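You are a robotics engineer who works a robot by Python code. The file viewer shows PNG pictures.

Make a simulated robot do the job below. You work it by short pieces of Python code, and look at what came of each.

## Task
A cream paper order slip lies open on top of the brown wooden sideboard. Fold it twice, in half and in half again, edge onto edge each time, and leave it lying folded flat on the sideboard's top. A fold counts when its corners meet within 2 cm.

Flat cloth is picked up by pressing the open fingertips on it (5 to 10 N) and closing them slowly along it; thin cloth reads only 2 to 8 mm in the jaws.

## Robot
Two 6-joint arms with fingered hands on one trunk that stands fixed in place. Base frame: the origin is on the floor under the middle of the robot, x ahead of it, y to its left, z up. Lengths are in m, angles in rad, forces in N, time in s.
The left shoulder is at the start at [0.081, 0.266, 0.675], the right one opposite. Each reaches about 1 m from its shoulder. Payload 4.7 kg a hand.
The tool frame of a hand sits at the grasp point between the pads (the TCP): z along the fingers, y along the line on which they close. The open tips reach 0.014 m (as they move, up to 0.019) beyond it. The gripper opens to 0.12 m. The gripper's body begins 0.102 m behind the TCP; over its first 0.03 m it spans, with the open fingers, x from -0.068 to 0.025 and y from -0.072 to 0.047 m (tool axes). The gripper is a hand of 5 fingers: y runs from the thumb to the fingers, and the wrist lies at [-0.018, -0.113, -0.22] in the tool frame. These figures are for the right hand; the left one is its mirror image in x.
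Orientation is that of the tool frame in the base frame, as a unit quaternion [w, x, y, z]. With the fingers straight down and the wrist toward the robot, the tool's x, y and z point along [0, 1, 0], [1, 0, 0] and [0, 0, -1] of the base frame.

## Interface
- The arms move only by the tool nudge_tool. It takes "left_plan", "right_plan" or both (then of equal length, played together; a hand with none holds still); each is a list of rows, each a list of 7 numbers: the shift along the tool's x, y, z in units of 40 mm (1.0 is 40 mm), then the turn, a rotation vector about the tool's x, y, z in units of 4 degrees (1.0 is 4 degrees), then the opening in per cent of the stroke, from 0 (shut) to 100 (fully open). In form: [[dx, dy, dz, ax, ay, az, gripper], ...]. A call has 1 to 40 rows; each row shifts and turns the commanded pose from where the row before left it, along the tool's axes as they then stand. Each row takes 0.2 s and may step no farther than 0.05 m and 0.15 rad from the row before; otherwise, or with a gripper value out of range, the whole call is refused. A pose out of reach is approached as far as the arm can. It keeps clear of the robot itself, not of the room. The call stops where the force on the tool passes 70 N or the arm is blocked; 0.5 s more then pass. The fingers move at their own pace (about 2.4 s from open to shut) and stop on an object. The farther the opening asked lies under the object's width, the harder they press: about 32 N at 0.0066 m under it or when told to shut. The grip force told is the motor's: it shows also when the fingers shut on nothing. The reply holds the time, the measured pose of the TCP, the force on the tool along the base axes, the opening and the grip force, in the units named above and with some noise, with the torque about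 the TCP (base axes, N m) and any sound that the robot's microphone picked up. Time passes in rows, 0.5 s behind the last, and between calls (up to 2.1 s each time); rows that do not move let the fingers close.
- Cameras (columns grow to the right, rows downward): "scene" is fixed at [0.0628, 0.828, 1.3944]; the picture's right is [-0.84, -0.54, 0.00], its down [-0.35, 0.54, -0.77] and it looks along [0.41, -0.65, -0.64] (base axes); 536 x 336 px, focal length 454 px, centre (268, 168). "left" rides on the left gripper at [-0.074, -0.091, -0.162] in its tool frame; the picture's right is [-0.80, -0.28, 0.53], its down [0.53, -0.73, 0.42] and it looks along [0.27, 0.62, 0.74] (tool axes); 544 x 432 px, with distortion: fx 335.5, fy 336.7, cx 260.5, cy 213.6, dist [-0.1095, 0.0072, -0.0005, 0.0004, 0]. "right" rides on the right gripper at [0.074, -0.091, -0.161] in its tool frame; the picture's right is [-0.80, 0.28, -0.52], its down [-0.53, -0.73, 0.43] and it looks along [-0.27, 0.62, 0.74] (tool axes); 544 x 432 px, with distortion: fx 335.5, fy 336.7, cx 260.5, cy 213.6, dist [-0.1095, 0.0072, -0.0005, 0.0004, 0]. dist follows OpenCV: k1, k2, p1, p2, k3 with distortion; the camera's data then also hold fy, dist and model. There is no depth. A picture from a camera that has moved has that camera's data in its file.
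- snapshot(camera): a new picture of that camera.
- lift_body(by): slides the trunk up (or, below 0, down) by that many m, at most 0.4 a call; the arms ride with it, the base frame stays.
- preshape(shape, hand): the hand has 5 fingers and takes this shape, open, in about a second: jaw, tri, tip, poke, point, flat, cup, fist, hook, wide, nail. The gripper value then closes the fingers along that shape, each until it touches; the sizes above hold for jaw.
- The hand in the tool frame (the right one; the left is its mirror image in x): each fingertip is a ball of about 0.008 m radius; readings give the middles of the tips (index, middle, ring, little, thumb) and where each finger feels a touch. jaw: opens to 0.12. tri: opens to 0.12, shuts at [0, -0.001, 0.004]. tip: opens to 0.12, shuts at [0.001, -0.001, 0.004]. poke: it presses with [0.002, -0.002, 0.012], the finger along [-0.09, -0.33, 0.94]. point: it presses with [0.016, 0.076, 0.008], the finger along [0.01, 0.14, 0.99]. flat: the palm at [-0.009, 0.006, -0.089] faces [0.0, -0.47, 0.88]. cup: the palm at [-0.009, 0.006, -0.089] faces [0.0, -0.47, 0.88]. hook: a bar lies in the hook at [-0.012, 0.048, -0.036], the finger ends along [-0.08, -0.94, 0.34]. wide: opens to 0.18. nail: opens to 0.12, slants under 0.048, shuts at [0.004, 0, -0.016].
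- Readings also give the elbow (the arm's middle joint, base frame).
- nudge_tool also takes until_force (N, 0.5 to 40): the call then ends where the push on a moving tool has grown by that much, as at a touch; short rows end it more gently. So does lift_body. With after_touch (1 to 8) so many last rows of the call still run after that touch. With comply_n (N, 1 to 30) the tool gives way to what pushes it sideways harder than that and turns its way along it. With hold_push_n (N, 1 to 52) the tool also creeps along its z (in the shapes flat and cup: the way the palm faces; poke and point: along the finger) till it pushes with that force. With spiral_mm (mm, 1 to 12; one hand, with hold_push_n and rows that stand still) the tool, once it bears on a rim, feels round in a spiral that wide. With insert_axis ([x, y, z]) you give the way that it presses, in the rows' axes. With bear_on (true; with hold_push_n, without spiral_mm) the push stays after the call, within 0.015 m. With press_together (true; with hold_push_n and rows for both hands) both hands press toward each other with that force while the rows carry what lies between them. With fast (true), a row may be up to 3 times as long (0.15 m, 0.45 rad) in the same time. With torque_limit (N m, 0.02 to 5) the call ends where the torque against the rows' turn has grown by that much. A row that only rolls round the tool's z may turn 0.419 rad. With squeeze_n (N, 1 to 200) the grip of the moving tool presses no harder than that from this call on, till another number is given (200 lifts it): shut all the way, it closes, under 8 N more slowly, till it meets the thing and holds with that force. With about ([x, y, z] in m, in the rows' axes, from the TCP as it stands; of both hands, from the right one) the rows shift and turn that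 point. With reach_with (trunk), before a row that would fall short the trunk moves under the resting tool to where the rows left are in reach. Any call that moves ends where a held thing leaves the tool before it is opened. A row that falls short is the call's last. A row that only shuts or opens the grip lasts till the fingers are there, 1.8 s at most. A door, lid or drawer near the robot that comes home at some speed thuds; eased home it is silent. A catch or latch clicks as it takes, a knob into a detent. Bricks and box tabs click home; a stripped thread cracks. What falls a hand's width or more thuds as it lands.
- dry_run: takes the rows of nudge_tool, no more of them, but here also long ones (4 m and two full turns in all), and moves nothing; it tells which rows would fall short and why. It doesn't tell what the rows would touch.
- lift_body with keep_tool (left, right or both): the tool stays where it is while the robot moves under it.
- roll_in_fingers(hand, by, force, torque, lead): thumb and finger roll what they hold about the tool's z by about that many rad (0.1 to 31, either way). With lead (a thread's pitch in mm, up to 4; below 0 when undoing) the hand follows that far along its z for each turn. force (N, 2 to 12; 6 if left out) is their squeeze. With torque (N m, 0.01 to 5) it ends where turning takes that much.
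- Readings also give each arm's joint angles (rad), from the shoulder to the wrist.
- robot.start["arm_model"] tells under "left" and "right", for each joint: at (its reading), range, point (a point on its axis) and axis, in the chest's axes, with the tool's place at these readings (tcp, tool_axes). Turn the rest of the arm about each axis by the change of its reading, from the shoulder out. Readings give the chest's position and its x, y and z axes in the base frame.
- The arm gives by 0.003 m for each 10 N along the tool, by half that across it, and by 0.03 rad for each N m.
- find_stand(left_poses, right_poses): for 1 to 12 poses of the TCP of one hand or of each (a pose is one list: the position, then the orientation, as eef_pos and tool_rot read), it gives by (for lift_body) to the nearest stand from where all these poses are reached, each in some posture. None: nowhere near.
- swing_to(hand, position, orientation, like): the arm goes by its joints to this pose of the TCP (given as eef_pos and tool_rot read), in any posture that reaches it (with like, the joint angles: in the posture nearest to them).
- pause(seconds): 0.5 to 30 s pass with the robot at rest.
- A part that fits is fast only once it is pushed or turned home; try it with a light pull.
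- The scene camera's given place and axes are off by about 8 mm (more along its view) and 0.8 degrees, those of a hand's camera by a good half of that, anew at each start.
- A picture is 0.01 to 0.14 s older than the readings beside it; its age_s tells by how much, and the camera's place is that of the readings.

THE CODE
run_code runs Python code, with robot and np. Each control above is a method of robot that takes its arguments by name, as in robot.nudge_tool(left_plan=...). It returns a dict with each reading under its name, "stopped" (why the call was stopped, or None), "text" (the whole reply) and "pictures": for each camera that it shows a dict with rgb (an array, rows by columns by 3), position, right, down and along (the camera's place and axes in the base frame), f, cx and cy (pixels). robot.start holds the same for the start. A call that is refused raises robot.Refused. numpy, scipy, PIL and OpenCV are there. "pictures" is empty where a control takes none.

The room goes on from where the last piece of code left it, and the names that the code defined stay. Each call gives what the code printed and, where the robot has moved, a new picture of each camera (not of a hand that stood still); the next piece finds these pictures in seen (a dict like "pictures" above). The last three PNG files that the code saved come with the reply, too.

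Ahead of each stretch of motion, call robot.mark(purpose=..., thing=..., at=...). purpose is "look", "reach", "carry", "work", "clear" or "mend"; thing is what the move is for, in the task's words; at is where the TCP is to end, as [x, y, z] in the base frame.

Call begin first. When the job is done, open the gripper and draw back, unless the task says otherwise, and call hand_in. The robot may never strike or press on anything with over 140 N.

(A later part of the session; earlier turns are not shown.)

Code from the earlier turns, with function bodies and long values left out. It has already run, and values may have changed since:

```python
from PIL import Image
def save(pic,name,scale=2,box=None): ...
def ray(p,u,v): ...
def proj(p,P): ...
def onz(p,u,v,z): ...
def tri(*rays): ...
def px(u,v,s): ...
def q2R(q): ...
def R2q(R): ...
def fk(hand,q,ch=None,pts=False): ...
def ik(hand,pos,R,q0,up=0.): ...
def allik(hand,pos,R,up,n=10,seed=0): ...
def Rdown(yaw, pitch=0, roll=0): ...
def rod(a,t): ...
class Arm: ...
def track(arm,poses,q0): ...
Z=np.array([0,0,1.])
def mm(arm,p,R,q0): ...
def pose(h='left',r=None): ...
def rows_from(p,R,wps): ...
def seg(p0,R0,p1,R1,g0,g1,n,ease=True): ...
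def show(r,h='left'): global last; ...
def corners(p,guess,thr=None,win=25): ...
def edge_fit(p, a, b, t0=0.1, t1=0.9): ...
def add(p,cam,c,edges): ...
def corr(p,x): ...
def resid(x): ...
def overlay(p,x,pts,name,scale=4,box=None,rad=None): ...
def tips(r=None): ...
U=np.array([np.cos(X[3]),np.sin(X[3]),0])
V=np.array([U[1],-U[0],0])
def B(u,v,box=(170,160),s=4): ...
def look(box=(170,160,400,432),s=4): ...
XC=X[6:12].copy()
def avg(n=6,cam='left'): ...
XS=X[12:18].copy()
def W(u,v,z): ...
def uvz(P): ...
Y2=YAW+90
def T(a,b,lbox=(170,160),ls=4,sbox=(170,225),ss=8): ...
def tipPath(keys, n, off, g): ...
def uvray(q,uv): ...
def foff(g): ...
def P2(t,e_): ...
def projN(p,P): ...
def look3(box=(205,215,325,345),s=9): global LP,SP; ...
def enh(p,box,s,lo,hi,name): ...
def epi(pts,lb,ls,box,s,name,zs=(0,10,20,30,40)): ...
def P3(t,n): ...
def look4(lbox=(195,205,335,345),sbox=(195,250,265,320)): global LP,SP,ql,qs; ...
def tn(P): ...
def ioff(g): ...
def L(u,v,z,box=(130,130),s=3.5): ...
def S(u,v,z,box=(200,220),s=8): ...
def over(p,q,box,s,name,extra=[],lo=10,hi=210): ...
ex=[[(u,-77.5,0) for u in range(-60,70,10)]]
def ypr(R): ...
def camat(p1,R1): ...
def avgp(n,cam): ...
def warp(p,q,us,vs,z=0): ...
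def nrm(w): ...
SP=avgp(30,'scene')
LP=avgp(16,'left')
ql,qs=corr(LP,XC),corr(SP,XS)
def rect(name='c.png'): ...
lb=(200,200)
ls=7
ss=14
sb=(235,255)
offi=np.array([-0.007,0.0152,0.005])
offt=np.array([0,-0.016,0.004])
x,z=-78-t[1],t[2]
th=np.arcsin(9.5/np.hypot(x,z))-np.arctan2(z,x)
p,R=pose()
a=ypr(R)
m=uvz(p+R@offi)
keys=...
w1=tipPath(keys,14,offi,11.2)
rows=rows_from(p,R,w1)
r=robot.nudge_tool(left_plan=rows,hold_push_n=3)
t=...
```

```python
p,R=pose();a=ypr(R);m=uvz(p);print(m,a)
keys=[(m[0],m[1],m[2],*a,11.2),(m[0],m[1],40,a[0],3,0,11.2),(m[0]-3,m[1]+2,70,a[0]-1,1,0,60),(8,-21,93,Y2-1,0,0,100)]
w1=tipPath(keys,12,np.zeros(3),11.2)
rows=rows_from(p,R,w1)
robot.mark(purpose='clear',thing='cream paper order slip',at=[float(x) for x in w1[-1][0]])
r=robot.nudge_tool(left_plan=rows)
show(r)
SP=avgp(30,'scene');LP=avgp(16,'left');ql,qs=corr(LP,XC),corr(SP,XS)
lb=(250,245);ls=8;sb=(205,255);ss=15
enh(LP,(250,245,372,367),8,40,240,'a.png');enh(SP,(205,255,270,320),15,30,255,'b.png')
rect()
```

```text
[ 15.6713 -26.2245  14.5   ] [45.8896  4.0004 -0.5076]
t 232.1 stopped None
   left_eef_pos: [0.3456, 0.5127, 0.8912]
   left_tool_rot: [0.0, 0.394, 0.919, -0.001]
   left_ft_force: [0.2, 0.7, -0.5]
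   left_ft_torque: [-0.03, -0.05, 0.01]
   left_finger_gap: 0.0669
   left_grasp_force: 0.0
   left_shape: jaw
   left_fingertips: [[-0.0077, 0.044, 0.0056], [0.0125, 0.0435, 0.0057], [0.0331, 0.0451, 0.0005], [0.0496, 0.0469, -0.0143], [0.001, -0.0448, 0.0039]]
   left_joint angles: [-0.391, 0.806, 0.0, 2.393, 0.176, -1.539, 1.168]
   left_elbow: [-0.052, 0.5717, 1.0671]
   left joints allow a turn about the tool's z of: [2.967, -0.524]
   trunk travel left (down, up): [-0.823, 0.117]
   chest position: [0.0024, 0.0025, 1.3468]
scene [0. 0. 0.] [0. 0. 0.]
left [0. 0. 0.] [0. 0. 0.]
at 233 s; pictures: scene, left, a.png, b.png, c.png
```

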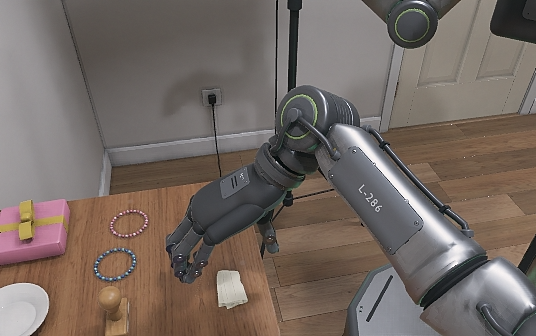

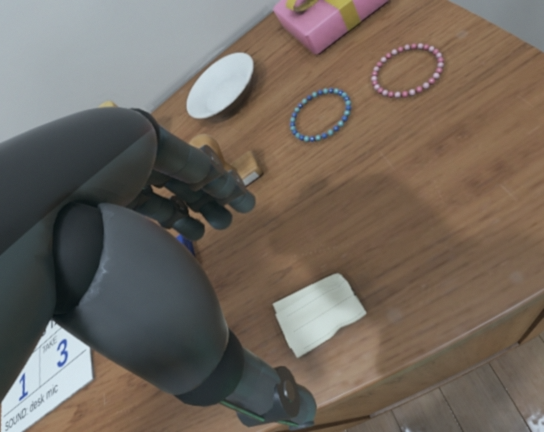

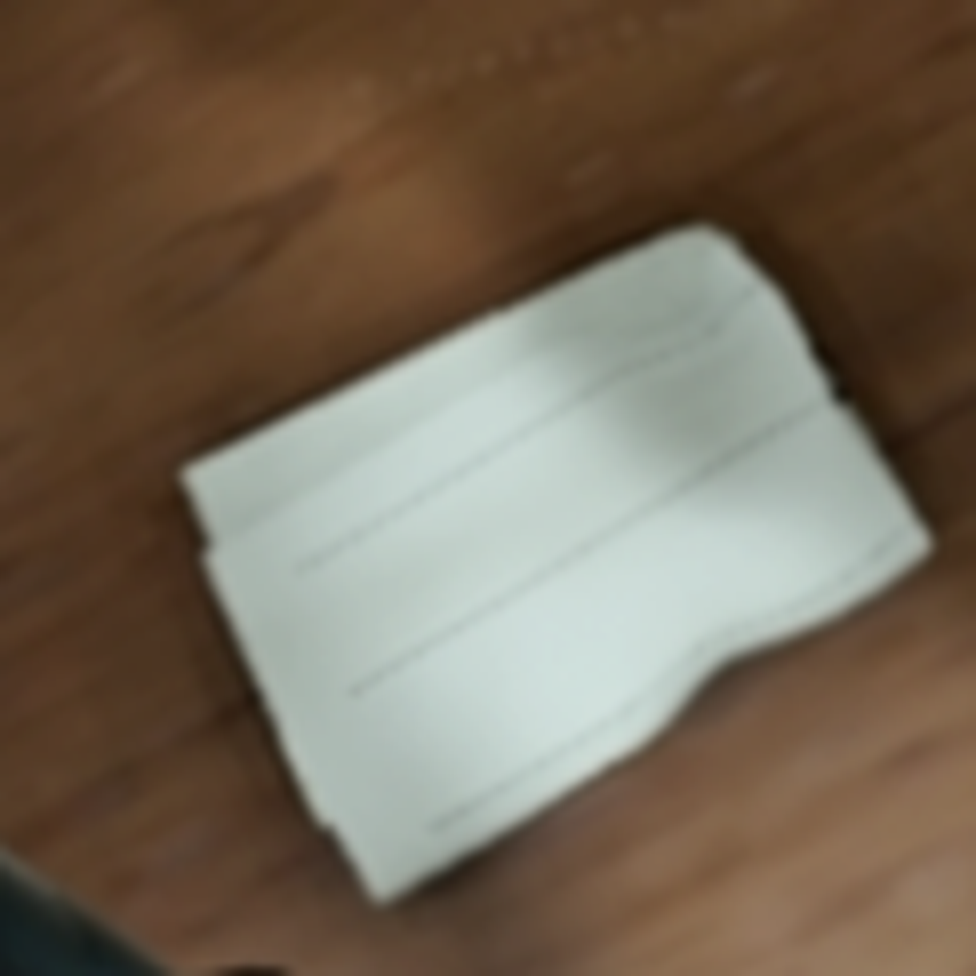

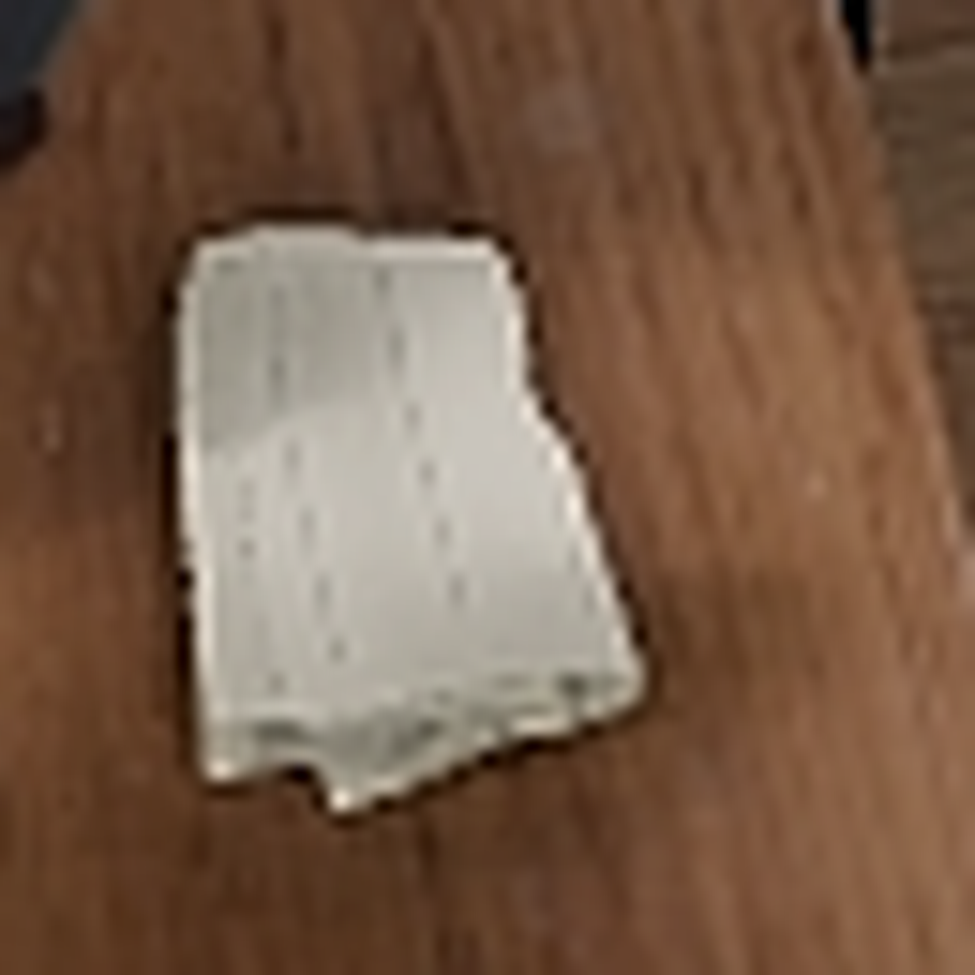

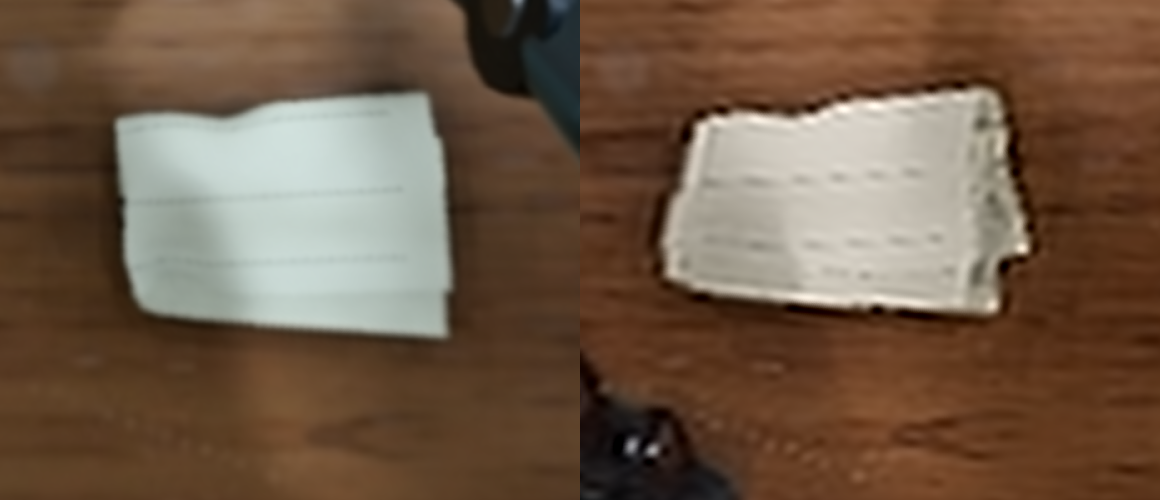

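```python
pts={'top -u':((710,222),(200,242)),'crease -u':((937,547),(500,243)),'crease far':((380,910),(645,680)),'top outer':((200,553),(280,712)),'top inner':((178,472),(203,715))}
for k,(a_,b_) in pts.items(): print(k,T(a_,b_,lb,ls,sb,ss))
for z in (1,3,5): print(z,'low inner',S(208,778,z,sb,ss),'low outer',S(338,812,z,sb,ss))
epi([(200,553),(178,472),(380,910),(320,825),(262,690)],lb,ls,(213,288,253,316),25,'c.png',zs=(0,5,10,15))
enh(SP,(213,288,253,316),25,70,225,'b.png')
enh(LP,(266,295,316,365),14,60,230,'a.png')
```

```text
top -u (array([-24.2,  -4.3,  11.8]), np.float64(0.6))
crease -u (array([-27. , -36.4,  -1. ]), np.float64(0.2))
crease far (array([ 33.7, -42.7,   3.5]), np.float64(0.4))
top outer (array([35.3, -6.2, 11.5]), np.float64(0.6))
top inner (array([34.3,  1.7, 12.2]), np.float64(0.3))
1 low inner [33.9  2.3  1. ] low outer [40.5 -9.9  1. ]
3 low inner [35.2  2.3  3. ] low outer [41.8 -9.9  3. ]
5 low inner [36.6  2.3  5. ] low outer [43.1 -9.8  5. ]
at 233 s; pictures: c.png, b.png, a.png
```

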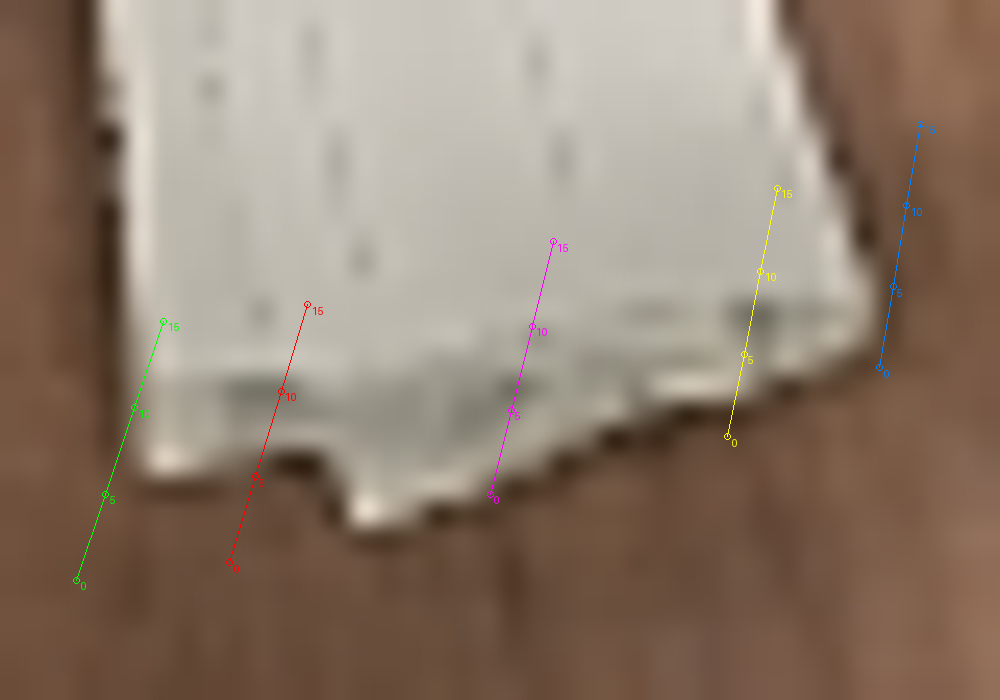

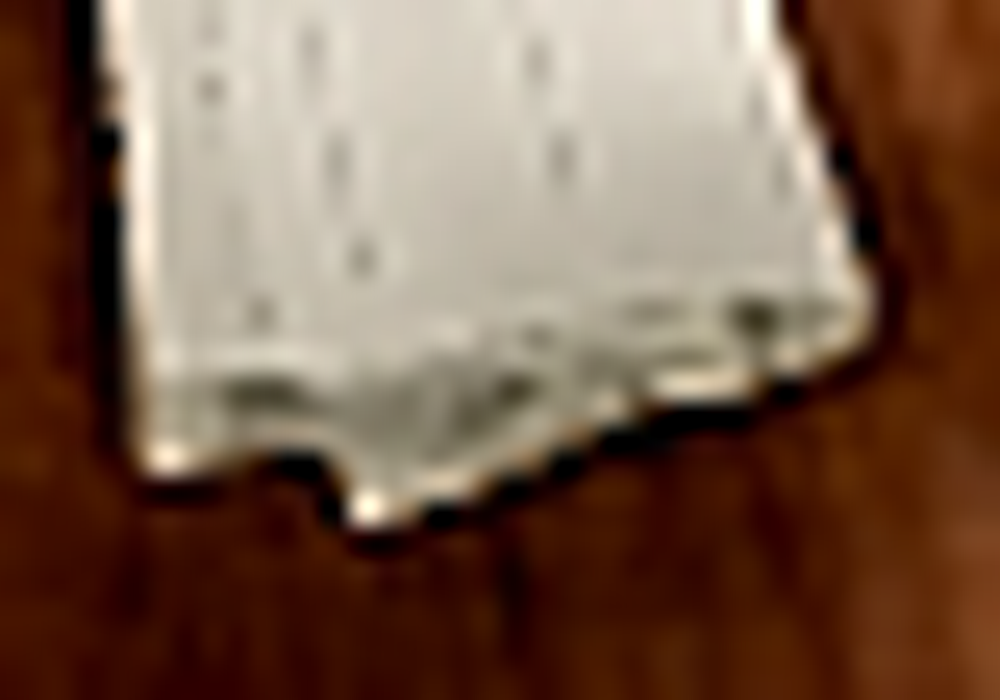

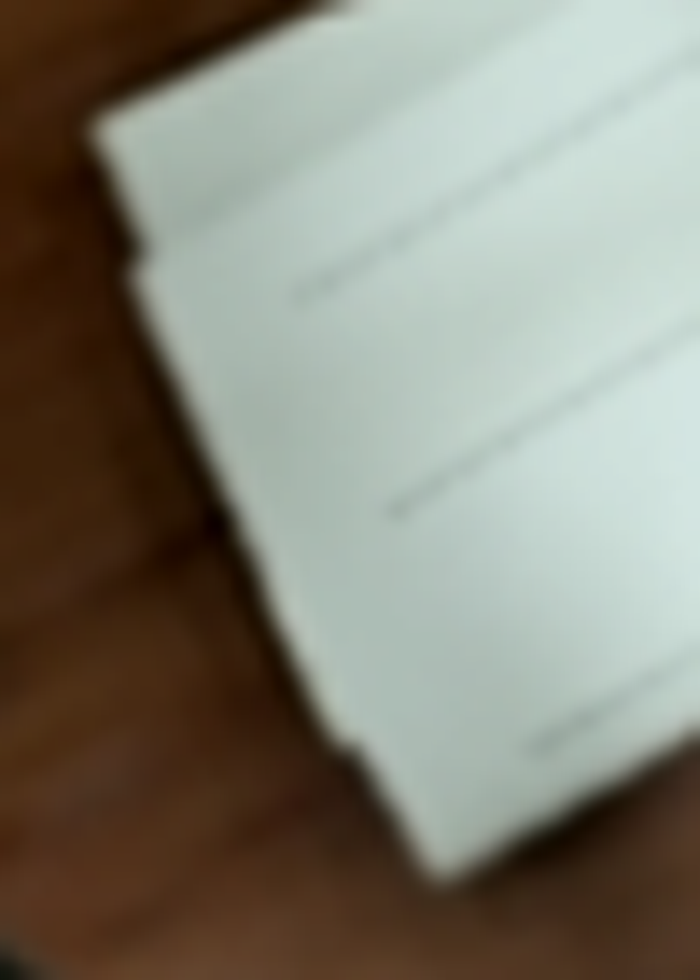

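```python
p,R=pose()
p1=p+(-45*V+85*Z)/1000
w1=seg(p,R,p1,R,100,100,6)
rows=rows_from(p,R,w1)
d=robot.dry_run(left_plan=rows)['text'].split('\n')[0];print(d)
if d.startswith('every row'):
    robot.mark(purpose='clear',thing='cream paper order slip',at=[float(x) for x in p1])
    r=robot.nudge_tool(left_plan=rows);show(r)
SP=avgp(20,'scene');LP=avgp(10,'left');ql,qs=corr(LP,XC),corr(SP,XS)
s0=robot.start['pictures']['scene']['rgb']
Image.fromarray(np.vstack([s0[170:,:320],SP['rgb'][170:,:320]])).resize((960,996),Image.LANCZOS).save('a.png')
enh(SP,(205,255,270,320),15,30,255,'b.png')
rect()
```

```text
left hand would fall short: row 3, 4, 5, 6 (row 3: joint 3 at its end (1 is at the shoulder); short by 0.004 m and 0.0 rad; the last pose is in reach with the trunk moved by 0.1 m; with reach_with the robot looks for a place from which the rows are in reach)
scene [0. 0. 0.] [0. 0. 0.]
left [0. 0. 0.] [0. 0. 0.]
at 233 s; pictures: scene, a.png, b.png, c.png
```

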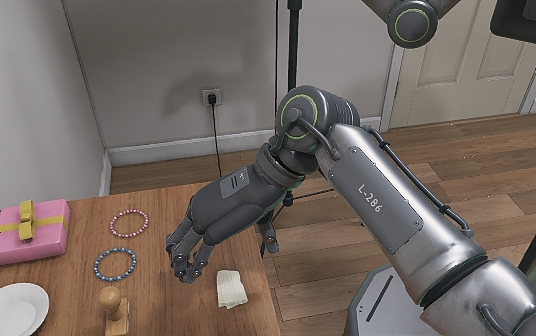

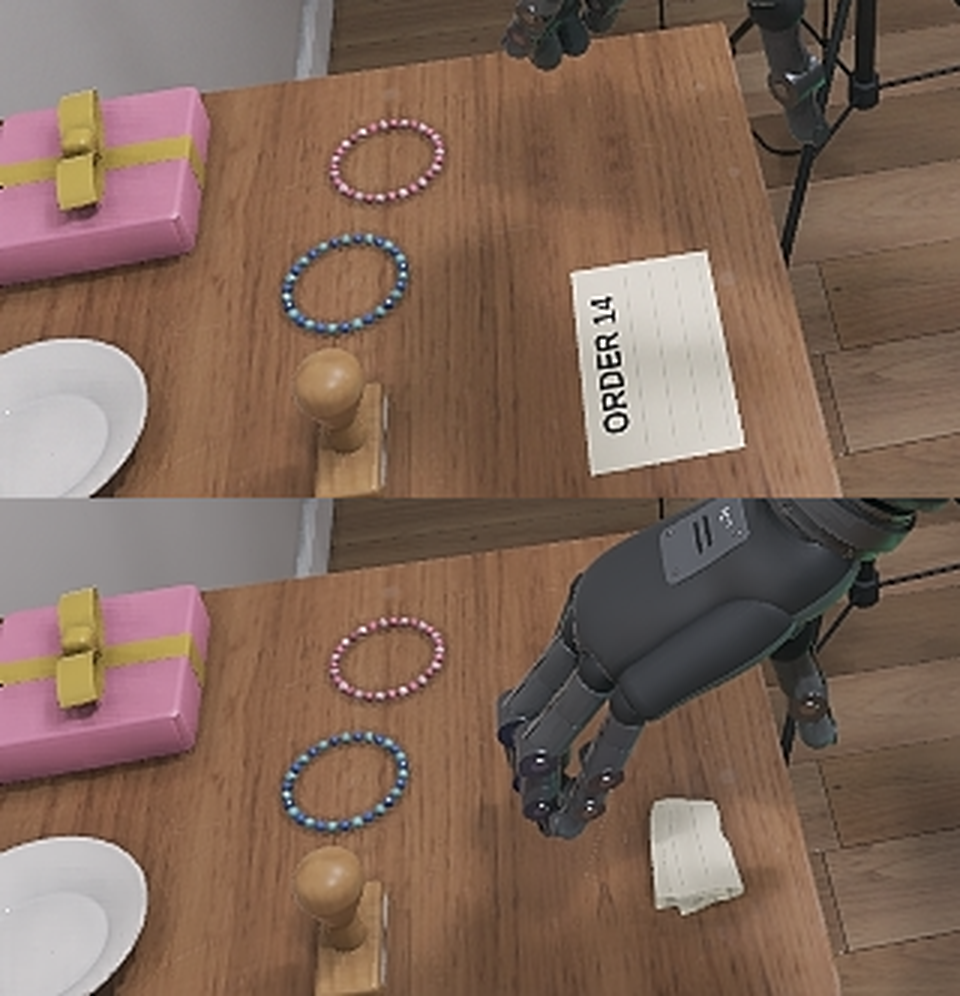

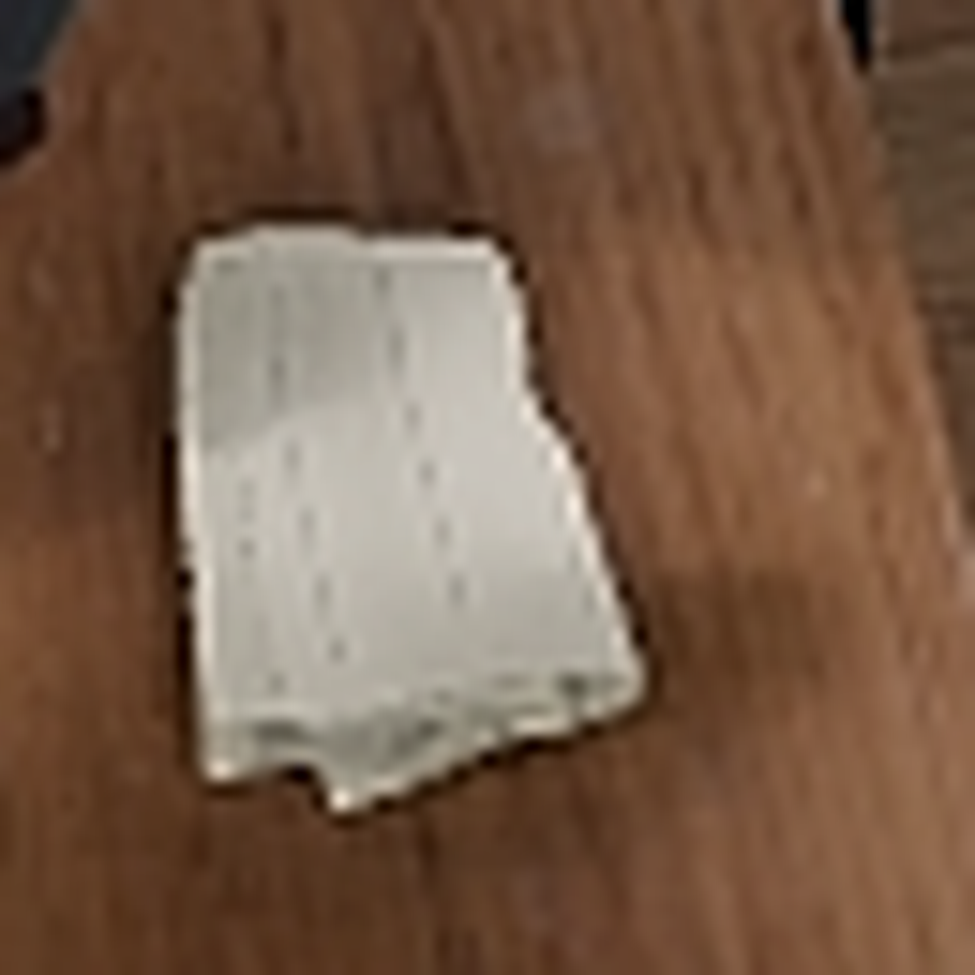

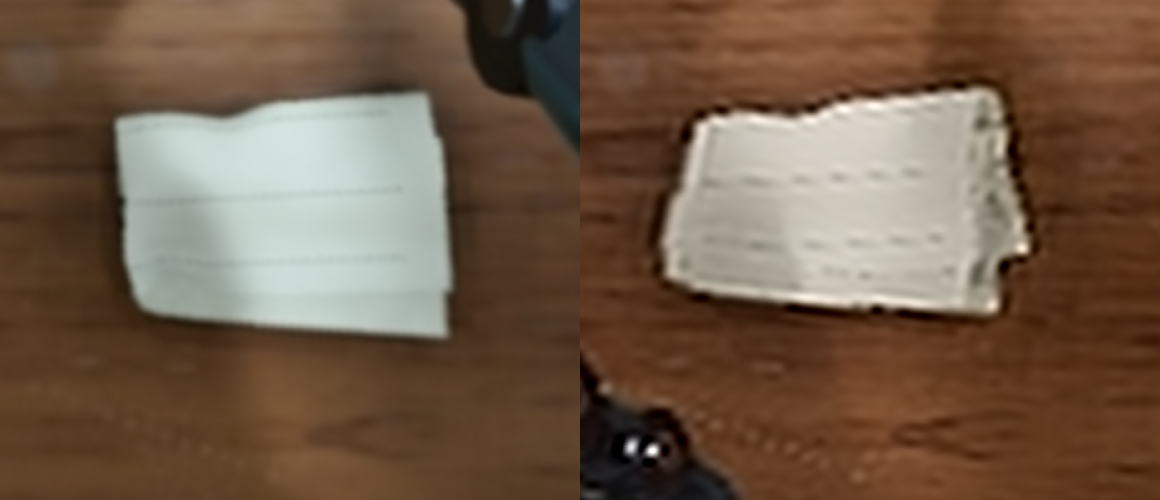

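```python
p,R=pose();a=ypr(R)
done=False
for du,dv,dz,pt in [(-50,-10,75,-18),(-70,0,75,-20),(-80,10,70,-22),(-90,20,60,-22)]:
    p1=p+(du*U+dv*V+dz*Z)/1000
    rows=rows_from(p,R,seg(p,R,p1,Rdown(a[0],pt,0),100,100,7))
    d=robot.dry_run(left_plan=rows)['text'].split('\n')[0];print(du,dv,dz,pt,d[:90])
    if d.startswith('every row'):
        robot.mark(purpose='clear',thing='cream paper order slip',at=[float(x) for x in p1])
        r=robot.nudge_tool(left_plan=rows);show(r);done=True;break
SP=avgp(20,'scene');LP=avgp(10,'left');ql,qs=corr(LP,XC),corr(SP,XS)
enh(SP,(205,255,270,320),15,30,255,'b.png')
rect()
```

```text
-50 -10 75 -18 left hand would fall short: row 4, 5, 6, 7 (row 4: joint 3 at its end (1 is at the shoulde
-70 0 75 -20 left hand would fall short: row 5, 6, 7 (row 5: joint 3 at its end (1 is at the shoulder);
-80 10 70 -22 left hand would fall short: row 6 (row 6: joint 3 at its end (1 is at the shoulder); short
-90 20 60 -22 every row is in reach
t 234.7 stopped None
   left_eef_pos: [0.4227, 0.4642, 0.9526]
   left_tool_rot: [0.073, 0.388, 0.902, 0.175]
   left_ft_force: [0.1, -0.6, -0.1]
   left_ft_torque: [0.0, -0.01, -0.03]
   left_finger_gap: 0.1181
   left_grasp_force: 0.0
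   left_shape: jaw
   left_fingertips: [[-0.0075, 0.0687, 0.0042], [0.0132, 0.0675, 0.0049], [0.0327, 0.0691, -0.0008], [0.0508, 0.0665, -0.0219], [0.0, -0.0696, 0.0031]]
   left_joint angles: [-0.236, 0.344, 0.0, 2.484, -0.4, -1.518, 0.766]
   left_elbow: [-0.0028, 0.4075, 0.949]
   left joints allow a turn about the tool's z of: [2.967, -0.873]
   trunk travel left (down, up): [-0.823, 0.117]
   chest position: [0.005, 0.0022, 1.3466]
scene [0. 0. 0.] [0. 0. 0.]
left [0. 0. 0.] [0. 0. 0.]
at 235 s; pictures: scene, left, b.png, c.png
```

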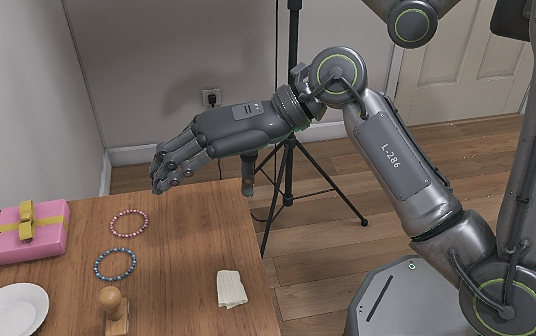

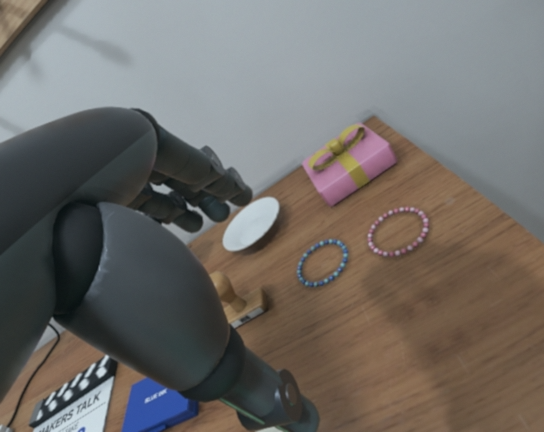

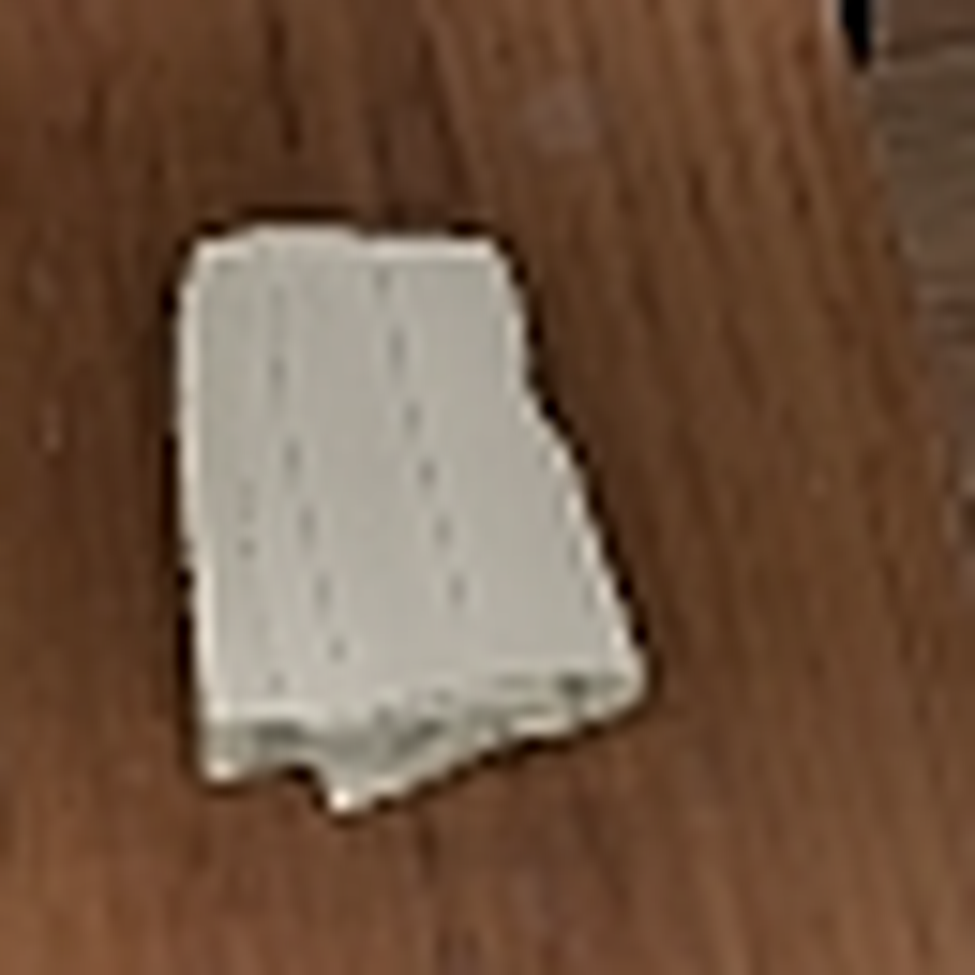

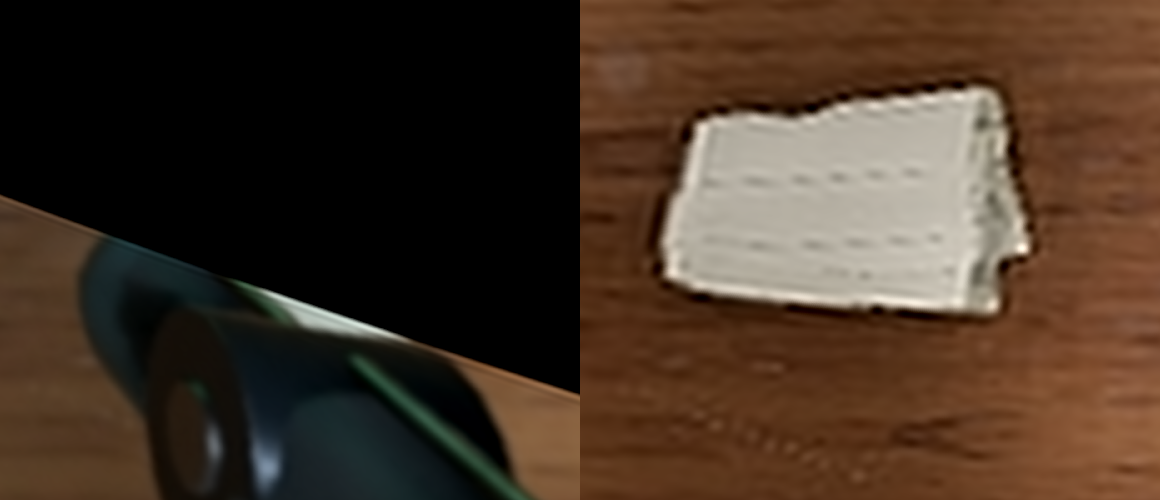

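Request:
hand_in()

```text
Handed in.
```

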